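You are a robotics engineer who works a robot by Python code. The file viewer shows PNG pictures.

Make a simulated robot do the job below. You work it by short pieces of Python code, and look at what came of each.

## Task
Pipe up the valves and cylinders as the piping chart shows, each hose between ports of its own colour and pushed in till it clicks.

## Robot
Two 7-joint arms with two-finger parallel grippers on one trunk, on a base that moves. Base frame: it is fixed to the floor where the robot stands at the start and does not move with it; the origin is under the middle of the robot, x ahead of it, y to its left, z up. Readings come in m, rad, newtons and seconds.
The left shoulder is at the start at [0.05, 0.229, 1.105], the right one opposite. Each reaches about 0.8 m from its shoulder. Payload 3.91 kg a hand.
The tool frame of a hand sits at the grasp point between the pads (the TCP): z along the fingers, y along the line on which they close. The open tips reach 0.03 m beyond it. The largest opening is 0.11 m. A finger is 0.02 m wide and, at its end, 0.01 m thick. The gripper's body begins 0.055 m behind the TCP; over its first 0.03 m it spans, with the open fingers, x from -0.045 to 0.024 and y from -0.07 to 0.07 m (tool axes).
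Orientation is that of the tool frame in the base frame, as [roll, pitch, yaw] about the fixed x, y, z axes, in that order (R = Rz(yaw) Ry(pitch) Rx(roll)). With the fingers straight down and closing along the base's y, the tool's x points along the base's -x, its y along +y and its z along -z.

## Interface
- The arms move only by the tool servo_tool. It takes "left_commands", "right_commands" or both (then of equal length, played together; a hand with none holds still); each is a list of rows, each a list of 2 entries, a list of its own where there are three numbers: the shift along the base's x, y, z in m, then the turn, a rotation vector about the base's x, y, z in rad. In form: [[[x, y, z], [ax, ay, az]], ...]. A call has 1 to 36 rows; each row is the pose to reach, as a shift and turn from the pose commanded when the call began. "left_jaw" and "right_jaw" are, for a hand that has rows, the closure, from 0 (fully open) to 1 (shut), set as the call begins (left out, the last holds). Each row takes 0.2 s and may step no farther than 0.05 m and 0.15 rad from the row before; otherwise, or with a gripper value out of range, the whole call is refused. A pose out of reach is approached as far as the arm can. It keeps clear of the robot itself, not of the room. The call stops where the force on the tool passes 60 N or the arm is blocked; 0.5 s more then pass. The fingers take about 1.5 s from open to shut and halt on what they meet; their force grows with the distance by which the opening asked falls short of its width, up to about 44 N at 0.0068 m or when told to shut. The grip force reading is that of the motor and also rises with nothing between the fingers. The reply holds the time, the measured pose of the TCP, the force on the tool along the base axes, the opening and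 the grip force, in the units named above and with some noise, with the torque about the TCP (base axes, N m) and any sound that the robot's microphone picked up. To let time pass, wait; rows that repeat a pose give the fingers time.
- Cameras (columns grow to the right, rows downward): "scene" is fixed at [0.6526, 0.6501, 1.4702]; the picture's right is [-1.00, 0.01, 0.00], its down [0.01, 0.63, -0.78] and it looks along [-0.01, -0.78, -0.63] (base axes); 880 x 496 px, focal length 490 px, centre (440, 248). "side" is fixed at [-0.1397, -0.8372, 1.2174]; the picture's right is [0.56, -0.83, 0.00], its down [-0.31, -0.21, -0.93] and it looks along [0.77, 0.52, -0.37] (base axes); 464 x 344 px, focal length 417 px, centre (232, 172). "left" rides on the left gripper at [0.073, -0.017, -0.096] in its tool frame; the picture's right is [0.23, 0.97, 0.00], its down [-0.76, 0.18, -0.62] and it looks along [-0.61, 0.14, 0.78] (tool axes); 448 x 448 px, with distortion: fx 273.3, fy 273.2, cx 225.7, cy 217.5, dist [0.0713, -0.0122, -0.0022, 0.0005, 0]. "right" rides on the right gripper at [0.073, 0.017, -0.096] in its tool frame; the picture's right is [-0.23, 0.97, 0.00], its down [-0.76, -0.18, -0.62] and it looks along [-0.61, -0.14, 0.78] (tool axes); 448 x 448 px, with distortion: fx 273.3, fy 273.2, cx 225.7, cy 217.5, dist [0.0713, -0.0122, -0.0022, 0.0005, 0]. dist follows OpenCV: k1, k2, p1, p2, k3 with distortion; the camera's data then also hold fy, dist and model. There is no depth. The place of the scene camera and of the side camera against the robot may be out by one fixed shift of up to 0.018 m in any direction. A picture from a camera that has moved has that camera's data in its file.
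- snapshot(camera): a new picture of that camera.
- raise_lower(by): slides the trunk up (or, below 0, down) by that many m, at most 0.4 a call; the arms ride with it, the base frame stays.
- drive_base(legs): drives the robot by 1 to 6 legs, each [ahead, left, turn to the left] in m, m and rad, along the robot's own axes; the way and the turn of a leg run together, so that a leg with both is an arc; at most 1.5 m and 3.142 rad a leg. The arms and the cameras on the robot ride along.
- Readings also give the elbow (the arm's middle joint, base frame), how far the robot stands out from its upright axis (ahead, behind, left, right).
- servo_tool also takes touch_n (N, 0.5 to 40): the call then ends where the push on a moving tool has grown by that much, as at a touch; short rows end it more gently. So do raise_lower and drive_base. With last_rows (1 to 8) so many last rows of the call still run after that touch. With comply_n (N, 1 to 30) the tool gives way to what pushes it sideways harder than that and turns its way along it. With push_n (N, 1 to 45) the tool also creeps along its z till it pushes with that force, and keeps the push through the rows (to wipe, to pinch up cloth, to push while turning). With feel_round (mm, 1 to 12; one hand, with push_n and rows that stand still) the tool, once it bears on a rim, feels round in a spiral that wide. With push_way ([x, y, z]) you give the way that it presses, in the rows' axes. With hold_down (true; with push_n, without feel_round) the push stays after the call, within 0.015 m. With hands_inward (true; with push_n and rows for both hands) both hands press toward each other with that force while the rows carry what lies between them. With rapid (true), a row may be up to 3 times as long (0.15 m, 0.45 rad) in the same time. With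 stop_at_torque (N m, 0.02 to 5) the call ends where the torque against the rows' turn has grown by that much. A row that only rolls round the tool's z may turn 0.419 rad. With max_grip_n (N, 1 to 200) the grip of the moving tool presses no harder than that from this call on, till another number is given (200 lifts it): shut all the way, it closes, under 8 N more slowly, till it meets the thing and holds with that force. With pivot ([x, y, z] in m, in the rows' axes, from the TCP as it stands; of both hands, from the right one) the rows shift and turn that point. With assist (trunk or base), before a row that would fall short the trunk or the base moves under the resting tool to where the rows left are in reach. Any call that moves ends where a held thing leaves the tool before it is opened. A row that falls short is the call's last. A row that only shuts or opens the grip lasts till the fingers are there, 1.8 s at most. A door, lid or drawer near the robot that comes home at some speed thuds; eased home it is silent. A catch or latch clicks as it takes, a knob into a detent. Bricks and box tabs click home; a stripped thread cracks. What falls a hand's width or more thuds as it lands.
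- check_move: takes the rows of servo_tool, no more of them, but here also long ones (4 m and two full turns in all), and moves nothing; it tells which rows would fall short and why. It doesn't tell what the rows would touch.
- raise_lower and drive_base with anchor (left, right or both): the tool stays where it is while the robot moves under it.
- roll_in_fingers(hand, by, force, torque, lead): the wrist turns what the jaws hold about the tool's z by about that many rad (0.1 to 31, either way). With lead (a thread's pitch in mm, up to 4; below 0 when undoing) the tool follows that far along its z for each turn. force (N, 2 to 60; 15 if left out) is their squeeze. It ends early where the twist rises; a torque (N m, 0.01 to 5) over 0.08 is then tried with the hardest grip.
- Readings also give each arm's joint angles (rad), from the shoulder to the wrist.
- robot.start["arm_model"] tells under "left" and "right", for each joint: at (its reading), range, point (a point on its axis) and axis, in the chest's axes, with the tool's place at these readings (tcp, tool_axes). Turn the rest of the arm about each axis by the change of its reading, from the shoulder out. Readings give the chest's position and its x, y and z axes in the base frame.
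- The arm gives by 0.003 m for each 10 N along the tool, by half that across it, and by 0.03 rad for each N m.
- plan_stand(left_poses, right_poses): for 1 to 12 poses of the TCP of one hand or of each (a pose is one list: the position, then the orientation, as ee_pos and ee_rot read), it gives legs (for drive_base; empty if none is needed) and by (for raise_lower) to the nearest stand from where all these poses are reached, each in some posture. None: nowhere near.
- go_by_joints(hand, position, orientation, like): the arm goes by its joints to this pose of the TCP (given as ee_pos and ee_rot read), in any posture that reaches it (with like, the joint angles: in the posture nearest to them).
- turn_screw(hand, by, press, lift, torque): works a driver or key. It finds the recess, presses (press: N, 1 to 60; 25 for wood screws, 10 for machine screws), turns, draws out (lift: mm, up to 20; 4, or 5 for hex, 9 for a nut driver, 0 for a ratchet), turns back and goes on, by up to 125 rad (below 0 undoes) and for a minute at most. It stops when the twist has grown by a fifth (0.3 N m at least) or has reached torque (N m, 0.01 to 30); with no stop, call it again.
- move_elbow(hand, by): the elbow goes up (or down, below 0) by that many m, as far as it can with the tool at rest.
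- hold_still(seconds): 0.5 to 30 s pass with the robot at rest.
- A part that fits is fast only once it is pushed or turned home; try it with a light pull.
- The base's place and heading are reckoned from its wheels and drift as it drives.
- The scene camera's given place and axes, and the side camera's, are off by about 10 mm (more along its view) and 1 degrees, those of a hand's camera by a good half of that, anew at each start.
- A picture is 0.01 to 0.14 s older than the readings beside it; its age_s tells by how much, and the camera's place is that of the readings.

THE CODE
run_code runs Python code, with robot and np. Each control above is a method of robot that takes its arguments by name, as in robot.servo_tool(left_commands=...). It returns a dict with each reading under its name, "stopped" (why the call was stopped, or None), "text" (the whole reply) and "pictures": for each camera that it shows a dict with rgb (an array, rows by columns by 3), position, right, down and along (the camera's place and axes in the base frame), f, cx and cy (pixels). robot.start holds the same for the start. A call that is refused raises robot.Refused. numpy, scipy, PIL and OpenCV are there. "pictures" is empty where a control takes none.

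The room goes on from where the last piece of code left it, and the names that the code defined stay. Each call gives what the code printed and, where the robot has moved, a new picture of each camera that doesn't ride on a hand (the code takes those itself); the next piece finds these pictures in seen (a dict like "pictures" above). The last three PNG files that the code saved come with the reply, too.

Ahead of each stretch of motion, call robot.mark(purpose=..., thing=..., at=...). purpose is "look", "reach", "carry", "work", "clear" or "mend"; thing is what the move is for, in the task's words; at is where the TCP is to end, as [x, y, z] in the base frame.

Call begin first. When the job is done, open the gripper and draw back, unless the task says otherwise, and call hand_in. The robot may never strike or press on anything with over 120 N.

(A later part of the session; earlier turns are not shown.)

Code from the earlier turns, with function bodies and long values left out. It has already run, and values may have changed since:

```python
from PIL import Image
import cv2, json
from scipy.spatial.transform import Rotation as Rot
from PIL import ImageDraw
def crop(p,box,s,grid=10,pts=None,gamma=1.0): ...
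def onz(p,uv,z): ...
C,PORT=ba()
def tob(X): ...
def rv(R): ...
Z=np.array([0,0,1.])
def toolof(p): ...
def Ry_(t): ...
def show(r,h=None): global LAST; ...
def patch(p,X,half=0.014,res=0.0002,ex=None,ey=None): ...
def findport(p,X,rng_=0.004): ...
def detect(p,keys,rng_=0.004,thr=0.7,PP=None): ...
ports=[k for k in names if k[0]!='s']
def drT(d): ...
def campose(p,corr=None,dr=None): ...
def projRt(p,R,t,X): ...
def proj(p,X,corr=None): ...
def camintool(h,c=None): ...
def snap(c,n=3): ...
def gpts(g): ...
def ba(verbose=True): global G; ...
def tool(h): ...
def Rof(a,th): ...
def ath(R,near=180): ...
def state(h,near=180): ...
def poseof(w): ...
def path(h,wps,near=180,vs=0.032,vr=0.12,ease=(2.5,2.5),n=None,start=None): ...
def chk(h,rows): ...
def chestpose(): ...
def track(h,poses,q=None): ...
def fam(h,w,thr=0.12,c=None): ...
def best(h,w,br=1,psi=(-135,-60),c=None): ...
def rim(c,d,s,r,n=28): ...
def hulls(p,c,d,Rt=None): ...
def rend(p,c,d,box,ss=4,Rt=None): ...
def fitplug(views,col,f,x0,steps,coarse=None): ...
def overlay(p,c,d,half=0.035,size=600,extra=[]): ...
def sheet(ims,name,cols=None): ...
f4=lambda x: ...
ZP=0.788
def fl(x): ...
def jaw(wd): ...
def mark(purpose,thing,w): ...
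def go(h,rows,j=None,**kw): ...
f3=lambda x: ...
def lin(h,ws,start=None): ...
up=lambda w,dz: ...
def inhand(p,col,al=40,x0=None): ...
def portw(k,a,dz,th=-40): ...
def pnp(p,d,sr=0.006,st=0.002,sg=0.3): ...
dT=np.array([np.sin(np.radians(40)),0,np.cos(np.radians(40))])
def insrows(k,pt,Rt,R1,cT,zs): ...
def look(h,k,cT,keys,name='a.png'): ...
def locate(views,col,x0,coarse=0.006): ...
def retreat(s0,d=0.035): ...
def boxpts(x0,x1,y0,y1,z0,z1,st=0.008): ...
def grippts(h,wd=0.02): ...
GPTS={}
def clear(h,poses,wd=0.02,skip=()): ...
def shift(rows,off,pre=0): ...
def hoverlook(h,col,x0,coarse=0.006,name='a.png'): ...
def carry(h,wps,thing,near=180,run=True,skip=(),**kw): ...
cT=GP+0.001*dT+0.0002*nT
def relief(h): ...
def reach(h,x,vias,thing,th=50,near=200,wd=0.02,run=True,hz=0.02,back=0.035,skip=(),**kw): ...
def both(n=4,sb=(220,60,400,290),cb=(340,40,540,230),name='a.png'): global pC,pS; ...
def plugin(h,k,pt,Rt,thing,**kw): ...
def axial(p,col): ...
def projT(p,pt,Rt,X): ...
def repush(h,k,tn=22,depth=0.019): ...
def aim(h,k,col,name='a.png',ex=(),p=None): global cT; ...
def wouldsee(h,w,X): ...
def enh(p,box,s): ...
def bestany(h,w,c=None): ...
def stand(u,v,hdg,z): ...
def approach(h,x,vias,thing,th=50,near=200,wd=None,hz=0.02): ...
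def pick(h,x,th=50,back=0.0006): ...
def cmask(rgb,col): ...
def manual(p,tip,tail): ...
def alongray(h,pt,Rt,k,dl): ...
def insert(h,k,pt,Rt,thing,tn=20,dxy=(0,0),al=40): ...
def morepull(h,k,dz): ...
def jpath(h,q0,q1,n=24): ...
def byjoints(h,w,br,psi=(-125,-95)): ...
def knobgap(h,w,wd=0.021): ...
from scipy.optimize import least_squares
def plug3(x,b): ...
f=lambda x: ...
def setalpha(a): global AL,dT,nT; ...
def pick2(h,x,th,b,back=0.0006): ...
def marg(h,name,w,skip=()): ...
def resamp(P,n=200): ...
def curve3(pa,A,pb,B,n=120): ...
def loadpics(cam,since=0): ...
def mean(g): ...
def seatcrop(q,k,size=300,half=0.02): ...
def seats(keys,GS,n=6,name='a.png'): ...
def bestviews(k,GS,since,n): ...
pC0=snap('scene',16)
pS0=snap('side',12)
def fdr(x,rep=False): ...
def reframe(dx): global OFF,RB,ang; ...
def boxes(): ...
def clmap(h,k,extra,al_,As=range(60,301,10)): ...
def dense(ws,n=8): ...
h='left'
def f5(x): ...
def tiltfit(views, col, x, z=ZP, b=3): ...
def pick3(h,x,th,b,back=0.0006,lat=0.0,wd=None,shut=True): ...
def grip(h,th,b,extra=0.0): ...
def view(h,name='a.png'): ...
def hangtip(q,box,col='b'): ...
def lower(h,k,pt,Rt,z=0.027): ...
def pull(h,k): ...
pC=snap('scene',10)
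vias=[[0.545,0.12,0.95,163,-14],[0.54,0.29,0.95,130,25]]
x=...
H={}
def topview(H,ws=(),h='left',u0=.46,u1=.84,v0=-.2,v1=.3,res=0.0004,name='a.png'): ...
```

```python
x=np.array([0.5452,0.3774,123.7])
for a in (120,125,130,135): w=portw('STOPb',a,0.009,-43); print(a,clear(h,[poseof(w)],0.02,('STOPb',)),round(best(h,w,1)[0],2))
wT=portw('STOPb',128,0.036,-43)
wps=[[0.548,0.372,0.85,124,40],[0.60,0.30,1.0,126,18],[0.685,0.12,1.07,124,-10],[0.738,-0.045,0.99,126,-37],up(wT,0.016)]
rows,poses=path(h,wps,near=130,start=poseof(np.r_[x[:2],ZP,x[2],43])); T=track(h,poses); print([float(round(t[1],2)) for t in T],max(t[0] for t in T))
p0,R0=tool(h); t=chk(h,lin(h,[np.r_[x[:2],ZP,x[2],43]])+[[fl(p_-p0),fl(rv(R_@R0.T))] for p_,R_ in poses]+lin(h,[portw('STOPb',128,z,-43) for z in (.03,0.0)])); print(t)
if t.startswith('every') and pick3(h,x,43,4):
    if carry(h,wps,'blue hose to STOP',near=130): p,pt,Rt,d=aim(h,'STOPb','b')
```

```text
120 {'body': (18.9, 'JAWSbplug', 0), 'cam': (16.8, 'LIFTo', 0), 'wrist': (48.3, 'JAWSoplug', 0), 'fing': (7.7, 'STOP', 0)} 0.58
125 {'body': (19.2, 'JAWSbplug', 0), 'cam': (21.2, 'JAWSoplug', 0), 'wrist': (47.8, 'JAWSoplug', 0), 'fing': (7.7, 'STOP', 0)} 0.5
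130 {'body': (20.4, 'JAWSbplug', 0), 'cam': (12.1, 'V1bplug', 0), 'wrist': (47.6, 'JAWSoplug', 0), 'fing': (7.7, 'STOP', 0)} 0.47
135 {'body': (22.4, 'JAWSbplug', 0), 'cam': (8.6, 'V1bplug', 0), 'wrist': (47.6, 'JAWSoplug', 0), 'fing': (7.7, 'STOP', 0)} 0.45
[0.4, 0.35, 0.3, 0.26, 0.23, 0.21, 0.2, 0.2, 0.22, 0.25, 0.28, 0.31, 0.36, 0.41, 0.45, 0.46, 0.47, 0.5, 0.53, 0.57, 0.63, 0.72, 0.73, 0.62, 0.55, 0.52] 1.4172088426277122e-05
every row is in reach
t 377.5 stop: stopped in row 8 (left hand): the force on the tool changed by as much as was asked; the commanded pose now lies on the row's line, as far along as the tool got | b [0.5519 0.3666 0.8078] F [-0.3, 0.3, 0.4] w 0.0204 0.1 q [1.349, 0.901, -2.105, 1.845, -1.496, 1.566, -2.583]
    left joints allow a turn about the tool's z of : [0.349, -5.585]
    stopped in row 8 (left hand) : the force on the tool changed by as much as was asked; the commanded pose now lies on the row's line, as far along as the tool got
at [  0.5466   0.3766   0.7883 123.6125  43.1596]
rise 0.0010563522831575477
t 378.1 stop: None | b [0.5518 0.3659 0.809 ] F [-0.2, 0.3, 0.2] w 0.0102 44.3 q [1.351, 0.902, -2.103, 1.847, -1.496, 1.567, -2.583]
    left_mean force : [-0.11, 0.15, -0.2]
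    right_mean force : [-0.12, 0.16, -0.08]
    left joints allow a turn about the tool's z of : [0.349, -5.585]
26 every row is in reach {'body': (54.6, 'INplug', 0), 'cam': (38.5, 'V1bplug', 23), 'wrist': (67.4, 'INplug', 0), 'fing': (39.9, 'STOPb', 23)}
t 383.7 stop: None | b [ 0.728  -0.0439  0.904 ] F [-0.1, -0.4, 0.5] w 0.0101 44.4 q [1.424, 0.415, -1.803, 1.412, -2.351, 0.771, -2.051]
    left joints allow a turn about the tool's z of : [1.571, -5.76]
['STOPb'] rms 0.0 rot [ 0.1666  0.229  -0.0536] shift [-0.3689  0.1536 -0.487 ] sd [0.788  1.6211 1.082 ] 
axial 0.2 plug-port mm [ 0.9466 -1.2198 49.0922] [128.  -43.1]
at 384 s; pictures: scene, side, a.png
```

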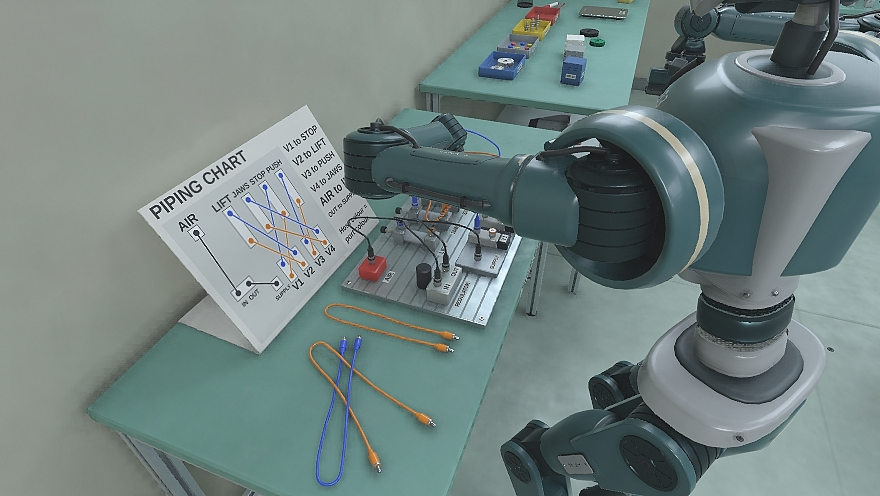

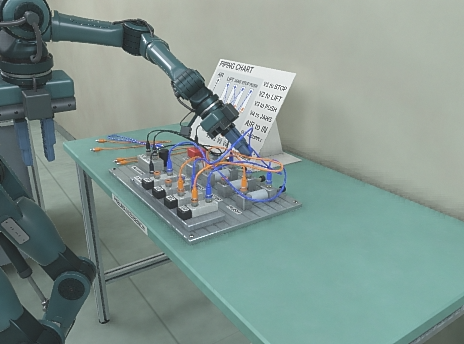

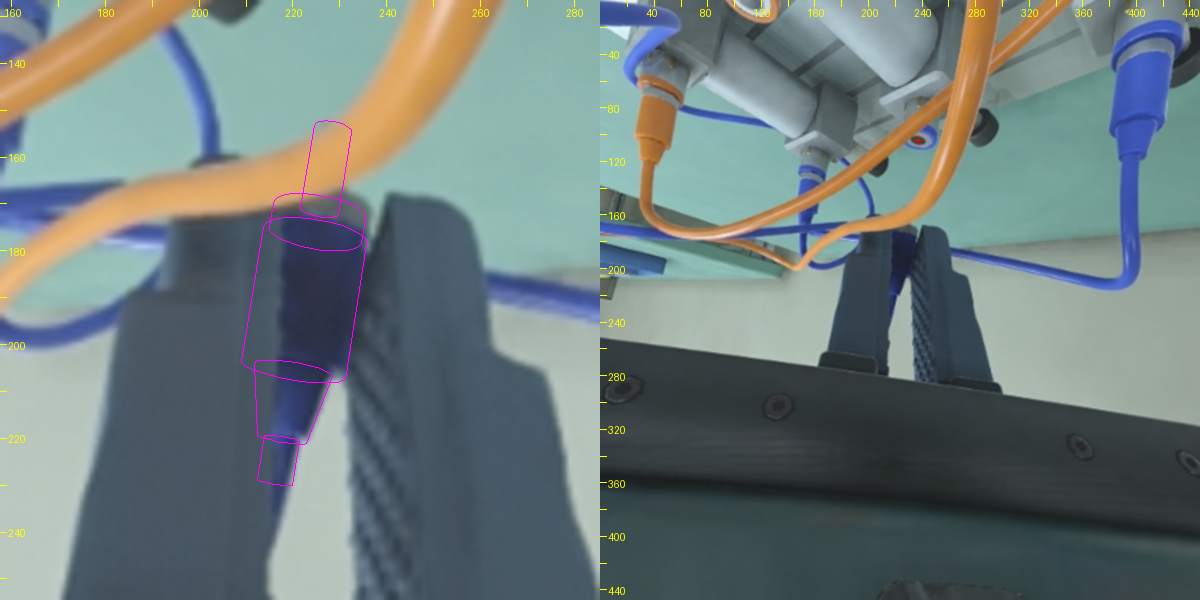

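```python
def pluglm(p,k,pt=None,Rt=None):
    c0=PORT[k]+0.011*Z; t=campose(p)[1]; v=(c0-t)/np.linalg.norm(c0-t); e1=np.cross(v,Z); e1/=np.linalg.norm(e1)
    f=lambda x:(c0+x[0]*e1+x[1]*Z,-Z)
    x,sc=fitplug([p],k[-1],f,[0.,0.],[.001,.001],0.003); c=f(x)[0]
    return proj(p,c)[0],sc,x,c
def pnp2(p,L,sr=0.006,st=0.002):
    R0,t0=campose(p); X=np.array([l[0] for l in L]); U=np.array([l[1] for l in L]); sw=np.array([l[2] for l in L])[:,None]; pt,_=toolof(p)
    def pose(x):
        dR=Rot.from_rotvec(x[:3]).as_matrix(); return dR@R0,dR@(t0-pt)+pt+x[3:]
    s=least_squares(lambda x:np.r_[((projRt(p,*pose(x),X)-U)/sw).ravel(),x[:3]/sr,x[3:]/st],np.zeros(6),loss='soft_l1',x_scale=1e-3)
    R,t=pose(s.x); Rc,tc=camintool(p['cam']); Rt=R@Rc.T; cov=np.linalg.inv(s.jac.T@s.jac)
    return (t-Rt@tc,Rt),s.x,(projRt(p,R,t,X)-U),np.sqrt(np.diag(cov))
def aim2(p,k,d,plugs,name='b.png'):
    L=[(PORT[q],d[q][0],0.3) for q in d]; ims=[]
    for q in plugs:
        uv,sc,x_,c=pluglm(p,q); print(q,round(sc,2),x_*1000); L.append((PORT[q]+0.011*Z,uv,0.8)); ims.append(overlay(p,c,-Z,half=0.03,size=450))
    (pt,Rt),xx,e,sd=pnp2(p,L); print(np.round(e,2).tolist(),'rot',xx[:3]*1000,'shift',xx[3:]*1000,'sd',sd[3:]*1000,'\nplug-port',tob(pt+Rt@cT-PORT[k])*1000)
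    uv=proj(p,PORT[k])[0]; ims.append(crop(p,(int(uv[0])-20,int(uv[1])-20,int(uv[0])+20,int(uv[1])+20),450/40,grid=5,pts=[d[k][0]] if k in d else None))
    sheet(ims,name); return pt,Rt
def sidecheck(h,pt,Rt,k,name='c.png'):
    q=snap('side',10); c=pt+Rt@cT; uv=proj(q,c)[0]; box=(int(uv[0])-22,int(uv[1])-26,int(uv[0])+22,int(uv[1])+22); s=20
    im=crop(q,box,s,grid=5,gamma=.7,pts=proj(q,PORT[k][None])); im2=im.copy(); dr=ImageDraw.Draw(im); f=lambda X:[tuple((x-box[:2]+.5)*s) for x in proj(q,X)]
    for h_,_,_ in hulls(q,c,Rt@dT): z=[tuple((x-box[:2]+.5)*s) for x in h_]; dr.line(z+z[:1],fill=(255,0,255))
    for sg in (-1,1):
        for y in (.0052,.0152): dr.line(f(pt+np.array([[.0096,sg*y,-.01],[.0096,sg*y,.027],[-.0096,sg*y,.027],[-.0096,sg*y,-.01]])@Rt.T),fill=(0,255,0))
    sheet([im,im2],name)
pt,Rt=aim2(p,'STOPb',d,['JAWSb','PUSHo','PUSHb']); sidecheck(h,pt,Rt,'STOPb')
```

```text
JAWSb 2.18 [0.8362 1.3698]
PUSHo 2.12 [-1.5679  1.3887]
PUSHb 0.05 [-0.8869  1.2401]
[[-0.08, 0.61], [0.18, -0.77], [0.09, -0.89], [0.2, -0.82]] rot [-1.0275 -5.5311 -0.288 ] shift [-1.4244  1.8313  0.1341] sd [0.6027 0.4188 0.4539] 
plug-port [-0.5894 -0.0572 49.7698]
at 384 s; pictures: b.png, c.png
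```

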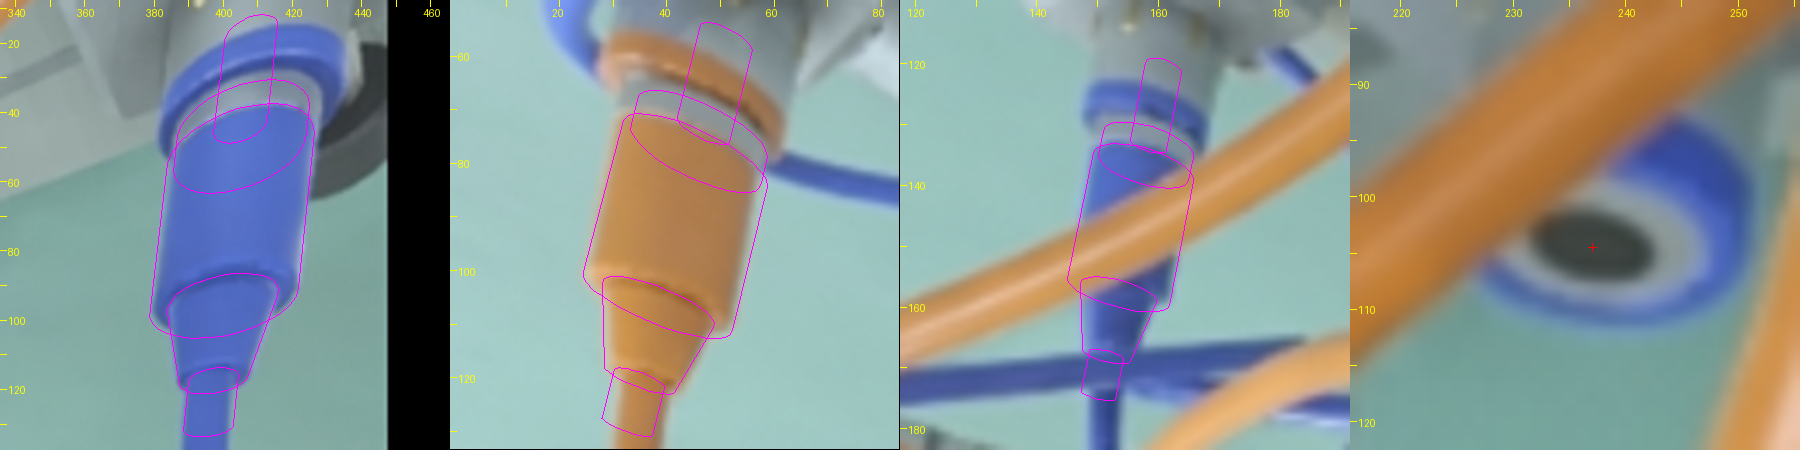

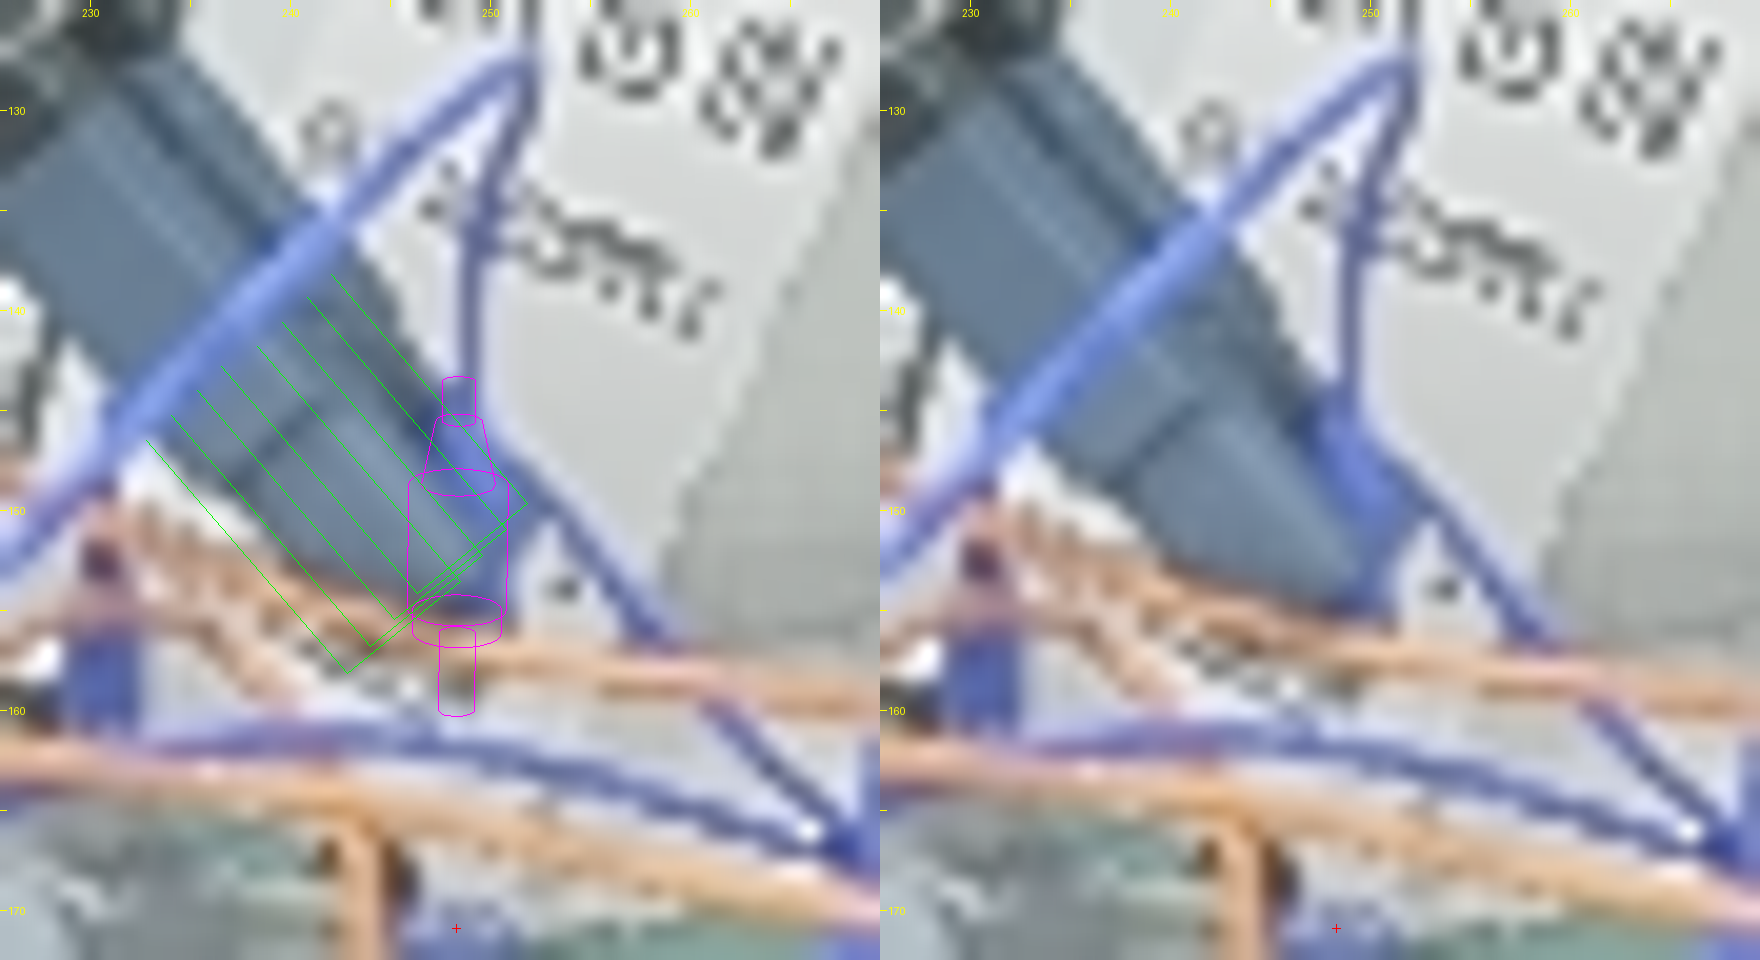

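```python
ok=plugin(h,'STOPb',pt,Rt,'blue hose into STOP',al=AL,dxy=(-0.0003,0.0003)); p=view(h); print(ok)
```

```text
t 387.7 stop: stopped in row 18 (left hand): the force on the tool changed by as much as was asked; the commanded pose now lies on the row's line, as far along as the tool got | b [ 0.7279 -0.0434  0.8663] F [-1.0, 0.7, 4.1] w 0.0101 43.6 q [1.349, 0.394, -1.815, 1.347, -2.426, 0.705, -2.025]
    left joints allow a turn about the tool's z of : [1.745, -5.76]
    heard : snap
    stopped in row 18 (left hand) : the force on the tool changed by as much as was asked; the commanded pose now lies on the row's line, as far along as the tool got
height over port about 12.2 F [-1.1911  0.267   4.1   ]
t 388.6 stop: None | b [ 0.7281 -0.0438  0.8666] F [-3.1, -0.6, -4.5] w 0.0101 44.4 q [1.356, 0.389, -1.815, 1.344, -2.405, 0.716, -2.032]
    left_mean force : [-1.85, -0.86, -3.91]
    right_mean force : [0.13, -0.49, -0.53]
    left joints allow a turn about the tool's z of : [1.745, -5.76]
HOLDS [-1.85, -0.86, -3.91] rose 0.3
True
at 389 s; pictures: scene, side, a.png
```

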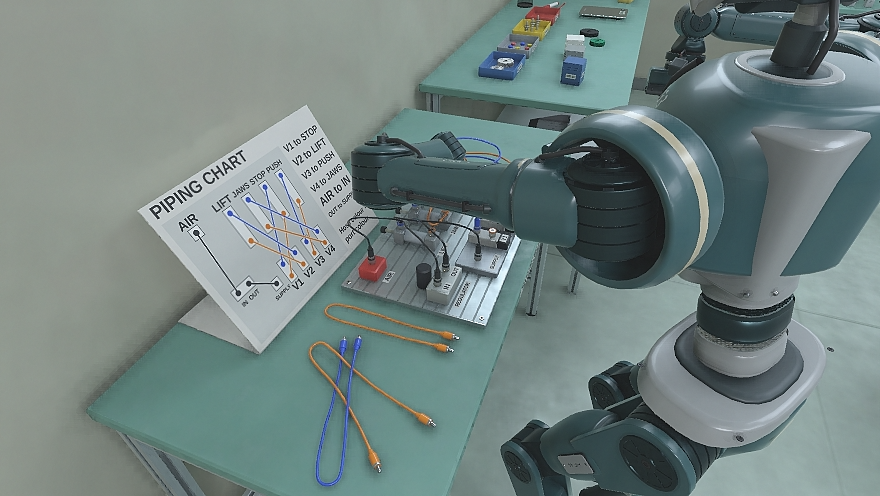

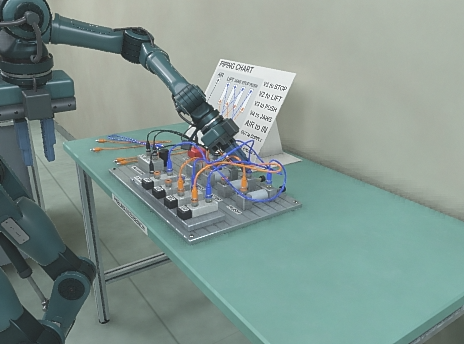

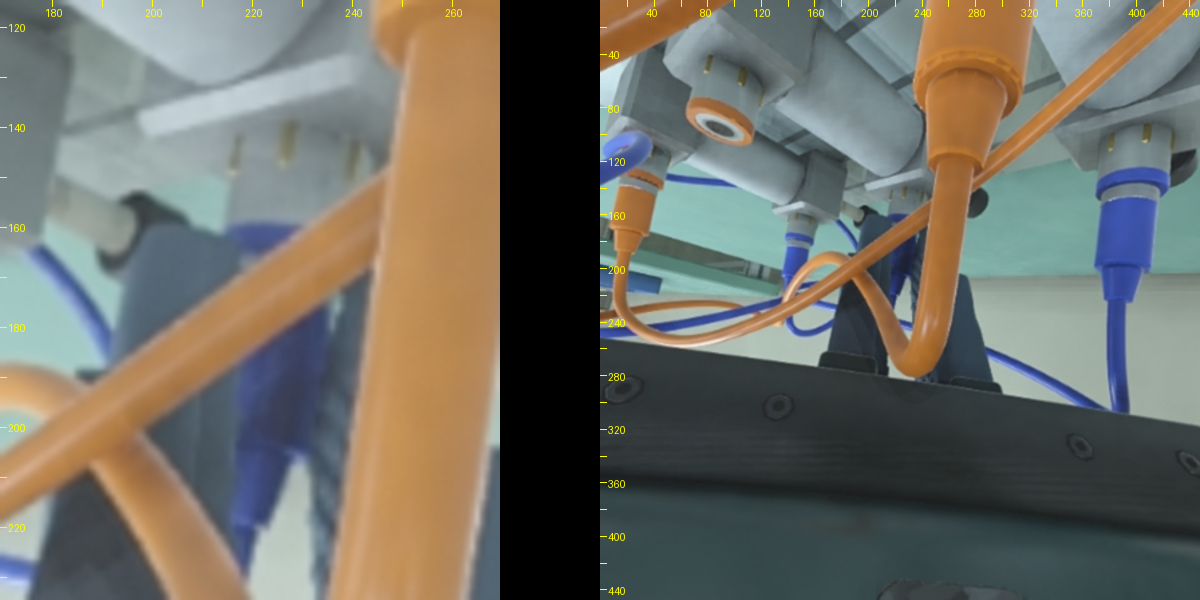

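```python
setalpha(40); A_=112; TH=-28; dvb=np.array([np.cos(np.radians(A_)),np.sin(np.radians(A_)),0]); Lb=tob(PORT['LIFTb'])
def comb(s,z): return np.r_[(Lb+s*dvb)[:2],z,A_,TH]
s0=state(h,128); r1=retreat(s0,0.03)
wps=[r1,up(r1,0.045)+[0.008,0.012,0,-3,5],comb(-0.036,0.925),comb(-0.032,0.88)]
rows,poses=path(h,wps,near=130); print(len(rows),chk(h,rows),clear(h,poses[1:],0.026))
for w in (comb(-0.032,0.8435),comb(-0.015,0.8435),comb(0,0.8435),comb(0.015,0.8435),comb(0.032,0.8435),comb(0.036,0.833)): print(clear(h,[poseof(w)],0.026),round(best(h,w,1)[0],2))
topview(H,[comb(-0.032,0.8435),comb(0.036,0.833)])
```

```text
10 every row is in reach {'body': (42.4, 'JAWSoplug', 0), 'cam': (18.0, 'V1bplug', 0), 'wrist': (75.2, 'JAWSoplug', 0), 'fing': (12.8, 'STOPbplug', 0)}
{'body': (59.7, 'LIFTo', 0), 'cam': (50.5, 'knob', 0), 'wrist': (82.1, 'AIRplug', 0), 'fing': (6.4, 'LIFT', 0)} 0.24
{'body': (61.6, 'LIFTo', 0), 'cam': (49.5, 'knob', 0), 'wrist': (77.0, 'AIRplug', 0), 'fing': (3.9, 'LIFTb', 0)} 0.28
{'body': (51.5, 'AIRplug', 0), 'cam': (47.8, 'INplug', 0), 'wrist': (75.0, 'AIRplug', 0), 'fing': (3.9, 'LIFTb', 0)} 0.31
{'body': (42.0, 'AIRplug', 0), 'cam': (42.8, 'INplug', 0), 'wrist': (75.4, 'AIRplug', 0), 'fing': (5.6, 'LIFT', 0)} 0.33
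{'body': (36.1, 'AIRplug', 0), 'cam': (40.9, 'INplug', 0), 'wrist': (77.6, 'AIRplug', 0), 'fing': (13.4, 'LIFT', 0)} 0.35
{'body': (25.2, 'AIRplug', 0), 'cam': (37.0, 'INplug', 0), 'wrist': (68.8, 'AIRplug', 0), 'fing': (7.2, 'LIFT', 0)} 0.36
at 389 s; pictures: scene, side, a.png
```

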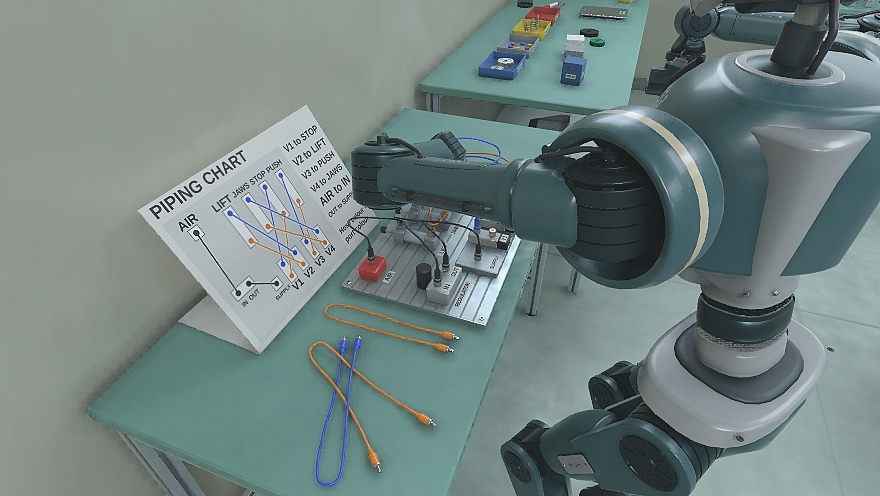

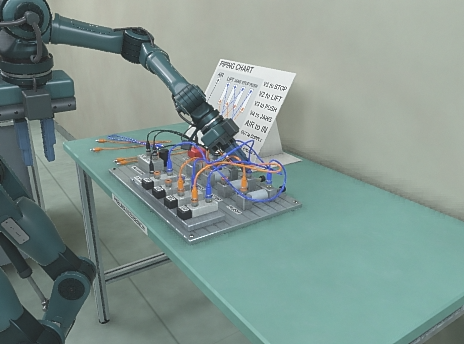

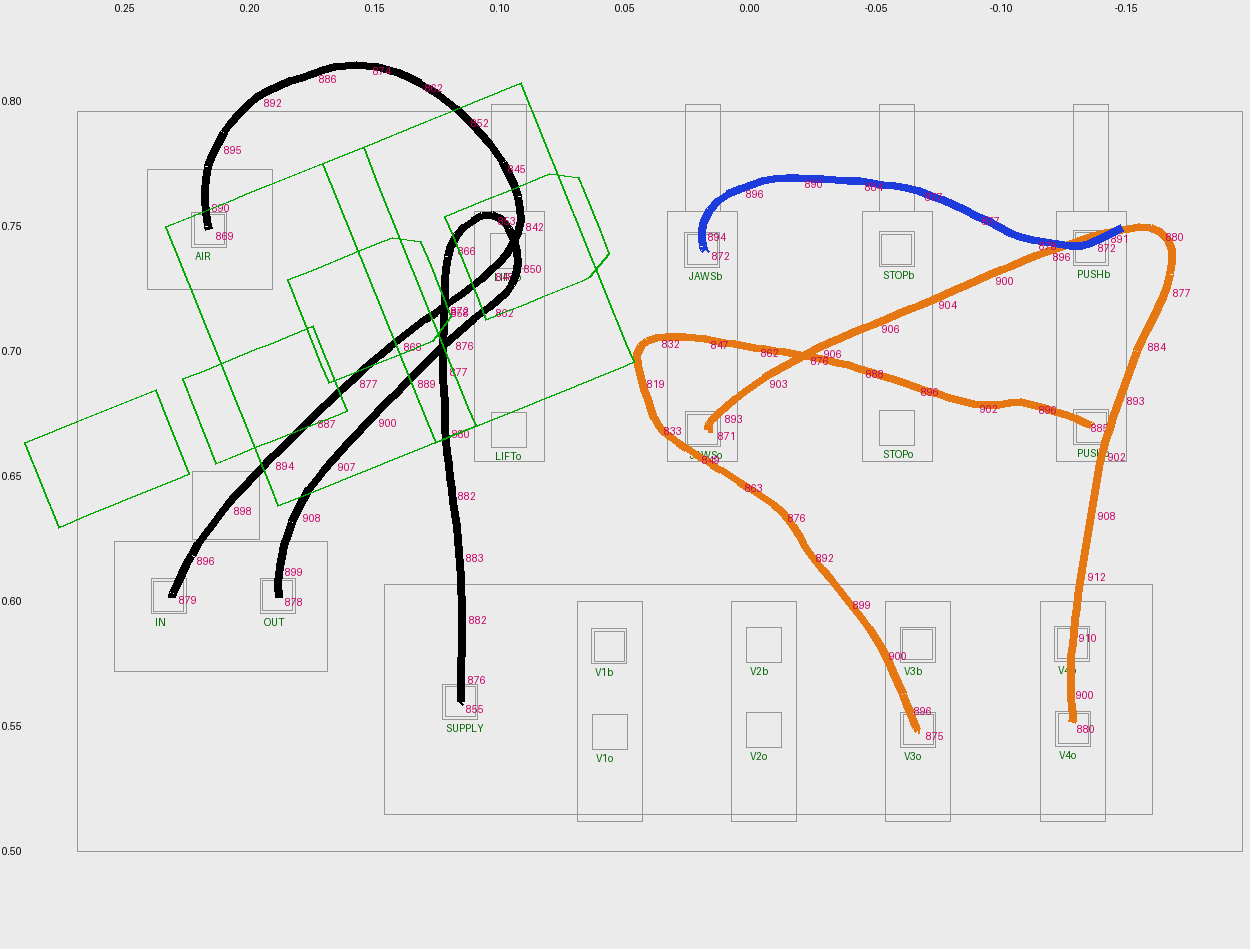

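```python
mark('reach','black hoses lying over the blue LIFT port',wps[-1]); r=go(h,shift(rows,relief(h),2),jaw(0.027))
p=snap(h,4); sheet([crop(p,(0,0,448,448),2,grid=20,pts=proj(p,np.array([PORT[k] for k in ('LIFTb','LIFTo','JAWSb','JAWSo','STOPb','STOPo')])))],'a.png'); print(state(h,112))
```

```text
t 391.5 stop: None | b [0.7432 0.0828 0.9007] F [-0.5, 0.4, 0.2] w 0.0274 0.0 q [1.508, 0.749, -1.843, 1.576, -1.789, 0.782, -2.81]
    left joints allow a turn about the tool's z of : [0.175, -5.934]
[  0.7509   0.0685   0.8824 111.9298 -28.3449]
at 391 s; pictures: scene, side, a.png
```

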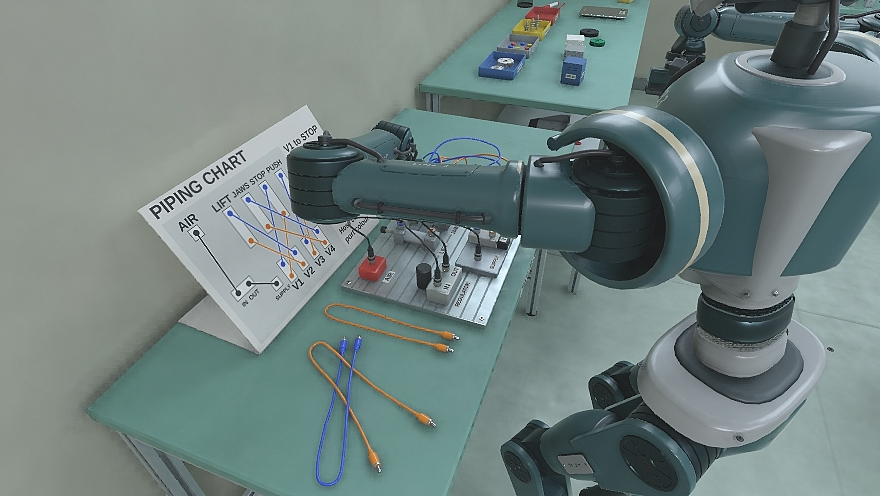

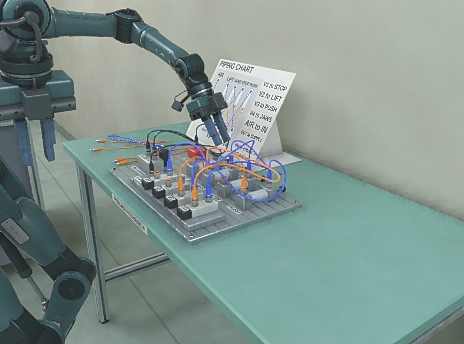

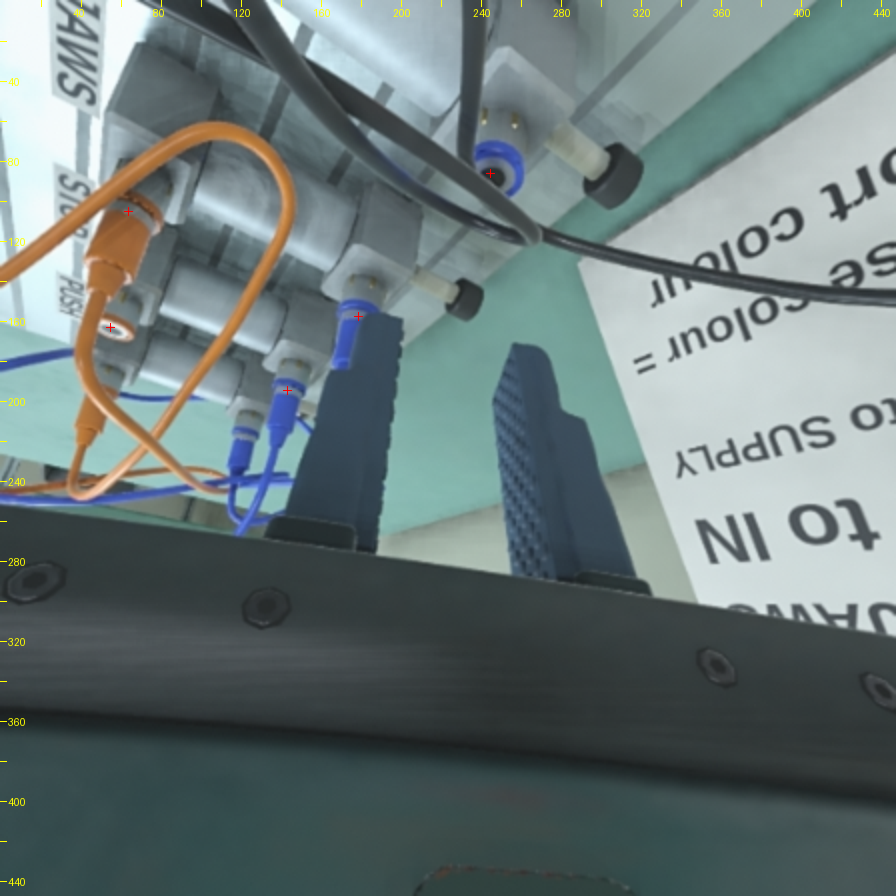

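```python
pS=snap('side',12); p=snap(h,6)
sheet([crop(p,(90,0,330,160),6,grid=10,gamma=.6)],'a.png'); sheet([crop(pS,(140,115,250,180),15,grid=5,gamma=.8)],'b.png')
```

```text
at 391 s; pictures: a.png, b.png
```

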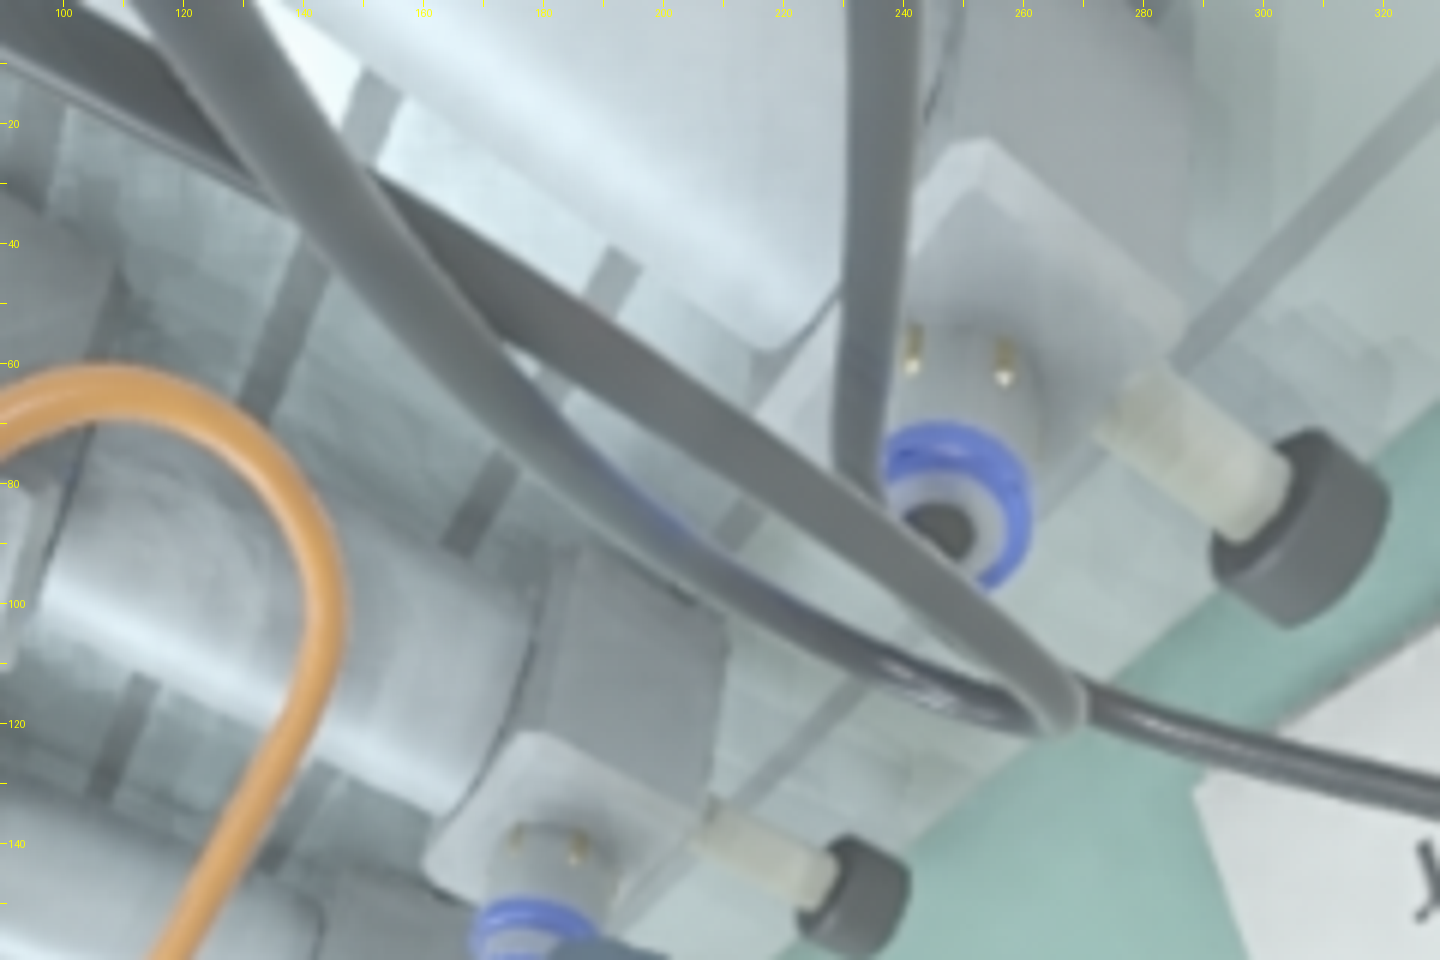

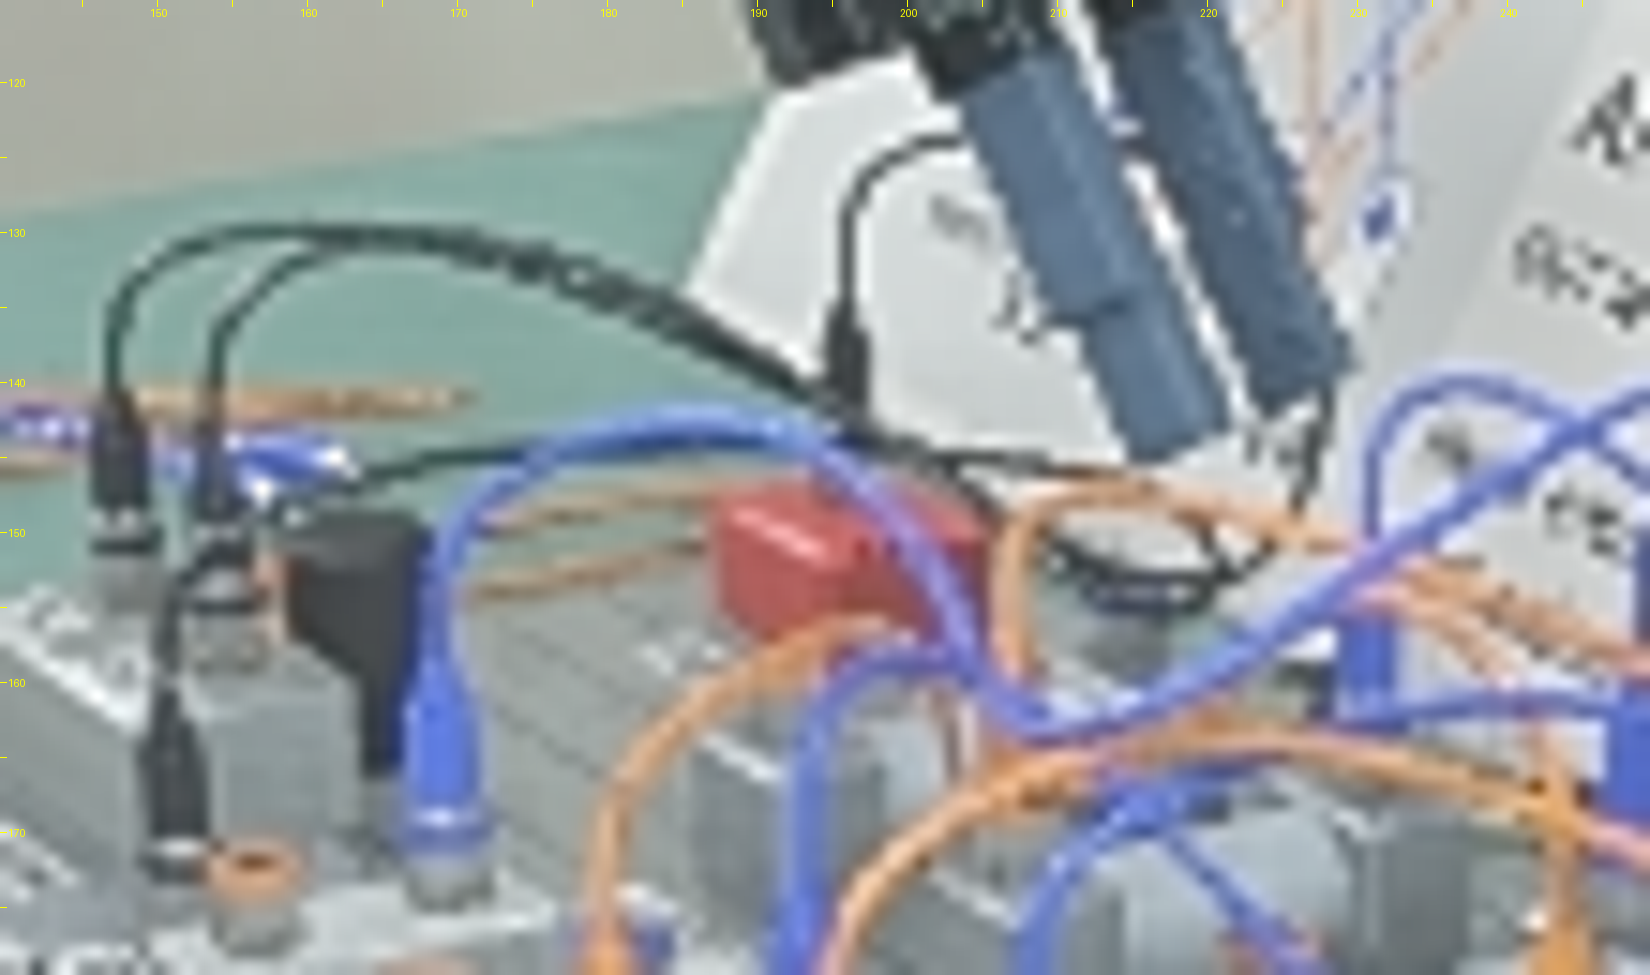

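```python
print('port',Lb,tob(onz(p,(245.8,88.5),0.84)))
o=tob(onz(p,(245.8,88.5),0.84))
for nm,uv,zs in (('AIR',(237,0),(.85,.855)),('AIR',(234,55),(.843,.847)),('AIR',(232.5,76),(.838,.842,.845)),('AIR',(271,116),(.838,.842,.845)),('AIR',(300,126),(.842,.846,.85)),('OUTleg',(160,48),(.852,.86)),('OUTleg',(190,85),(.845,.85,.855)),('OUTleg',(225,106),(.842,.846,.85)),('apex',(264,117),(.846,.85,.854)),('SUPleg',(243,97),(.855,.86,.865))):
    print(nm,uv,[(z,np.round((tob(onz(p,uv,z))-o)[:2]*1000,1).tolist()) for z in zs])
HK=curve3(p,[(160,48),(175,69),(190,85),(225,106),(250,117),(264,119),(266,115),(258,108),(243,97),(205,71),(170,50)],pS,[(203,146.5),(206.5,149),(210,152),(213,154),(217,155),(220.3,153.5),(220.7,152),(219.5,149),(216,147),(210,145.7),(203,144.8)])
print(np.round(HK[::2]-[Lb[0],Lb[1],0],3))
```

```text
port [0.7396 0.0967 0.84  ] [0.7409 0.096  0.84  ]
AIR (237, 0) [(0.85, [-28.2, 32.4]), (0.855, [-29.5, 34.9])]
AIR (234, 55) [(0.843, [-15.6, 12.1]), (0.847, [-17.0, 14.8])]
AIR (232.5, 76) [(0.838, [-8.3, -0.0]), (0.842, [-9.9, 2.9]), (0.845, [-11.1, 5.1])]
AIR (271, 116) [(0.838, [23.0, -6.9]), (0.842, [20.3, -3.7]), (0.845, [18.2, -1.3])]
AIR (300, 126) [(0.842, [37.5, 1.0]), (0.846, [34.1, 4.0]), (0.85, [30.8, 7.0])]
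OUTleg (160, 48) [(0.852, [-43.0, 2.1]), (0.86, [-43.9, 8.6])]
OUTleg (190, 85) [(0.845, [-24.1, -11.6]), (0.85, [-25.5, -7.2]), (0.855, [-26.9, -2.7])]
OUTleg (225, 106) [(0.842, [-2.7, -13.9]), (0.846, [-4.6, -10.4]), (0.85, [-6.5, -6.8])]
apex (264, 117) [(0.846, [15.3, -3.3]), (0.85, [12.7, -0.0]), (0.854, [10.0, 3.2])]
SUPleg (243, 97) [(0.855, [-5.5, 6.9]), (0.86, [-8.1, 10.9]), (0.865, [-10.6, 14.9])]
len 0.138 rms mm 3.3
[[-0.038  0.007  0.864]
 [-0.03   0.004  0.863]
 [-0.024 -0.002  0.857]
 [-0.019 -0.008  0.851]
 [-0.012 -0.013  0.845]
 [-0.003 -0.015  0.842]
 [ 0.007 -0.013  0.842]
 [ 0.014 -0.008  0.846]
 [ 0.014 -0.001  0.852]
 [ 0.009  0.006  0.856]
 [ 0.     0.009  0.86 ]
 [-0.009  0.012  0.862]
 [-0.018  0.014  0.865]
 [-0.028  0.016  0.867]]
at 391 s; pictures: none, as the robot has not moved
```

```python
cor=np.r_[(o-Lb)[:2],0,0,0]
wps=[comb(-0.033,0.862)+cor,comb(-0.031,0.8445)+cor,comb(-0.015,0.8438)+cor,comb(0.012,0.8438)+cor,comb(0.030,0.843)+cor,comb(0.037,0.834)+cor]
rows,poses=path(h,wps,near=112,vs=0.006,ease=(1,1)); print(len(rows),chk(h,rows),clear(h,poses,0.027))
mark('work','black hoses lying over the blue LIFT port',wps[-1]); r=go(h,rows,touch_n=4)
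p=view(h)
```

```text
20 every row is in reach {'body': (26.2, 'AIRplug', 19), 'cam': (38.1, 'INplug', 19), 'wrist': (69.6, 'AIRplug', 19), 'fing': (3.6, 'LIFTb', 9)}
t 396.4 stop: None | b [0.7199 0.1449 0.8515] F [0.5, -0.1, 0.3] w 0.0265 0.1 q [1.443, 0.902, -1.922, 1.735, -1.946, 0.684, -2.726]
    left joints allow a turn about the tool's z of : [0.349, -6.283]
at 396 s; pictures: scene, side, a.png
```

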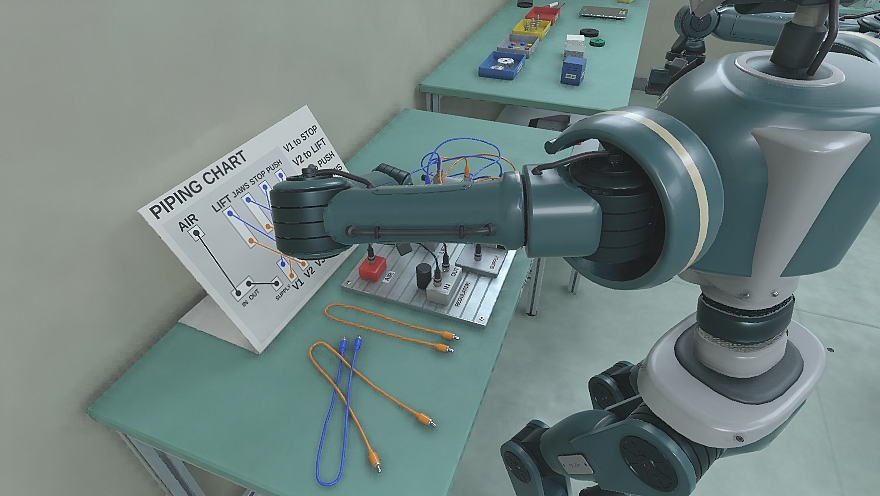

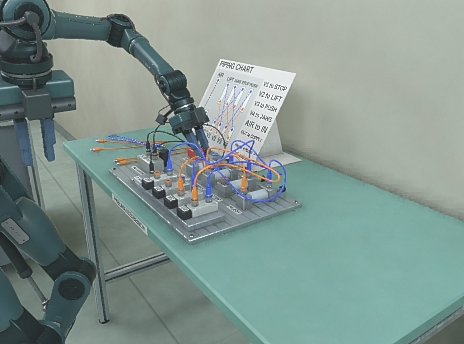

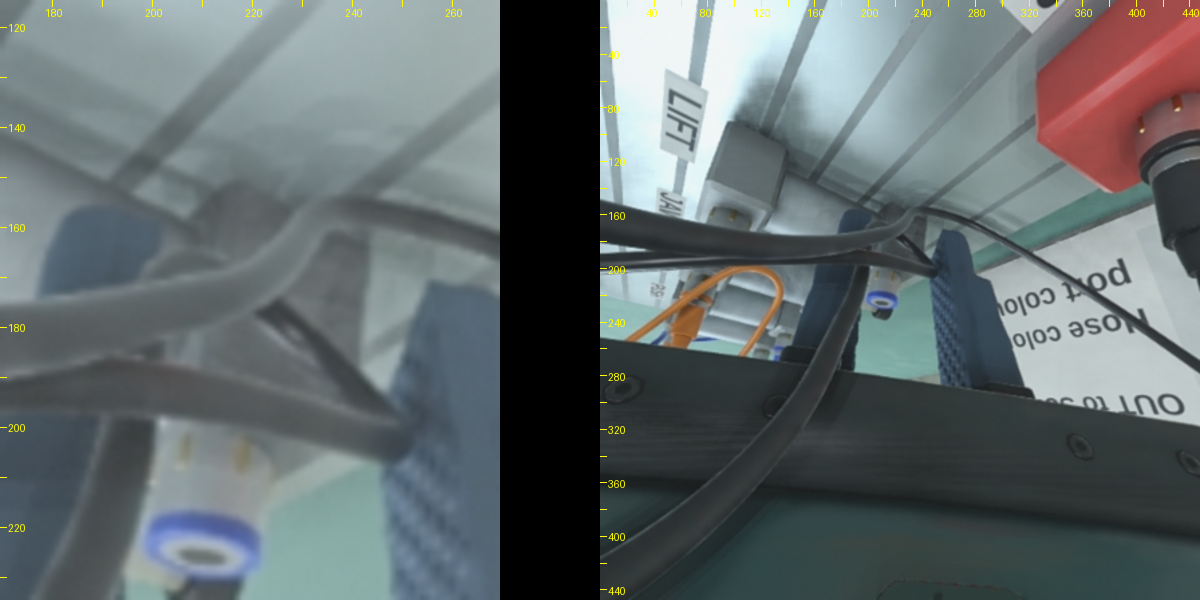

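```python
wps=[comb(0.034,0.85)+cor,comb(0.036,0.895)+cor]
rows,poses=path(h,wps,near=112,vs=0.016); print(len(rows),chk(h,rows))
mark('clear','black hoses lying over the blue LIFT port',wps[-1]); r=go(h,rows,jaw(0.036))
p=snap(h,4); pS=snap('side',10)
sheet([crop(p,(60,20,380,260),3.5,grid=20,gamma=.6),crop(pS,(165,115,240,180),13,grid=5,gamma=.8)],'a.png')
```

```text
7 every row is in reach
t 398.1 stop: None | b [0.7206 0.1421 0.9144] F [-0.1, -0.2, -0.3] w 0.0354 0.1 q [1.555, 0.953, -1.868, 1.815, -1.838, 0.81, -2.772]
    left joints allow a turn about the tool's z of : [0.175, -5.934]
at 398 s; pictures: scene, side
```

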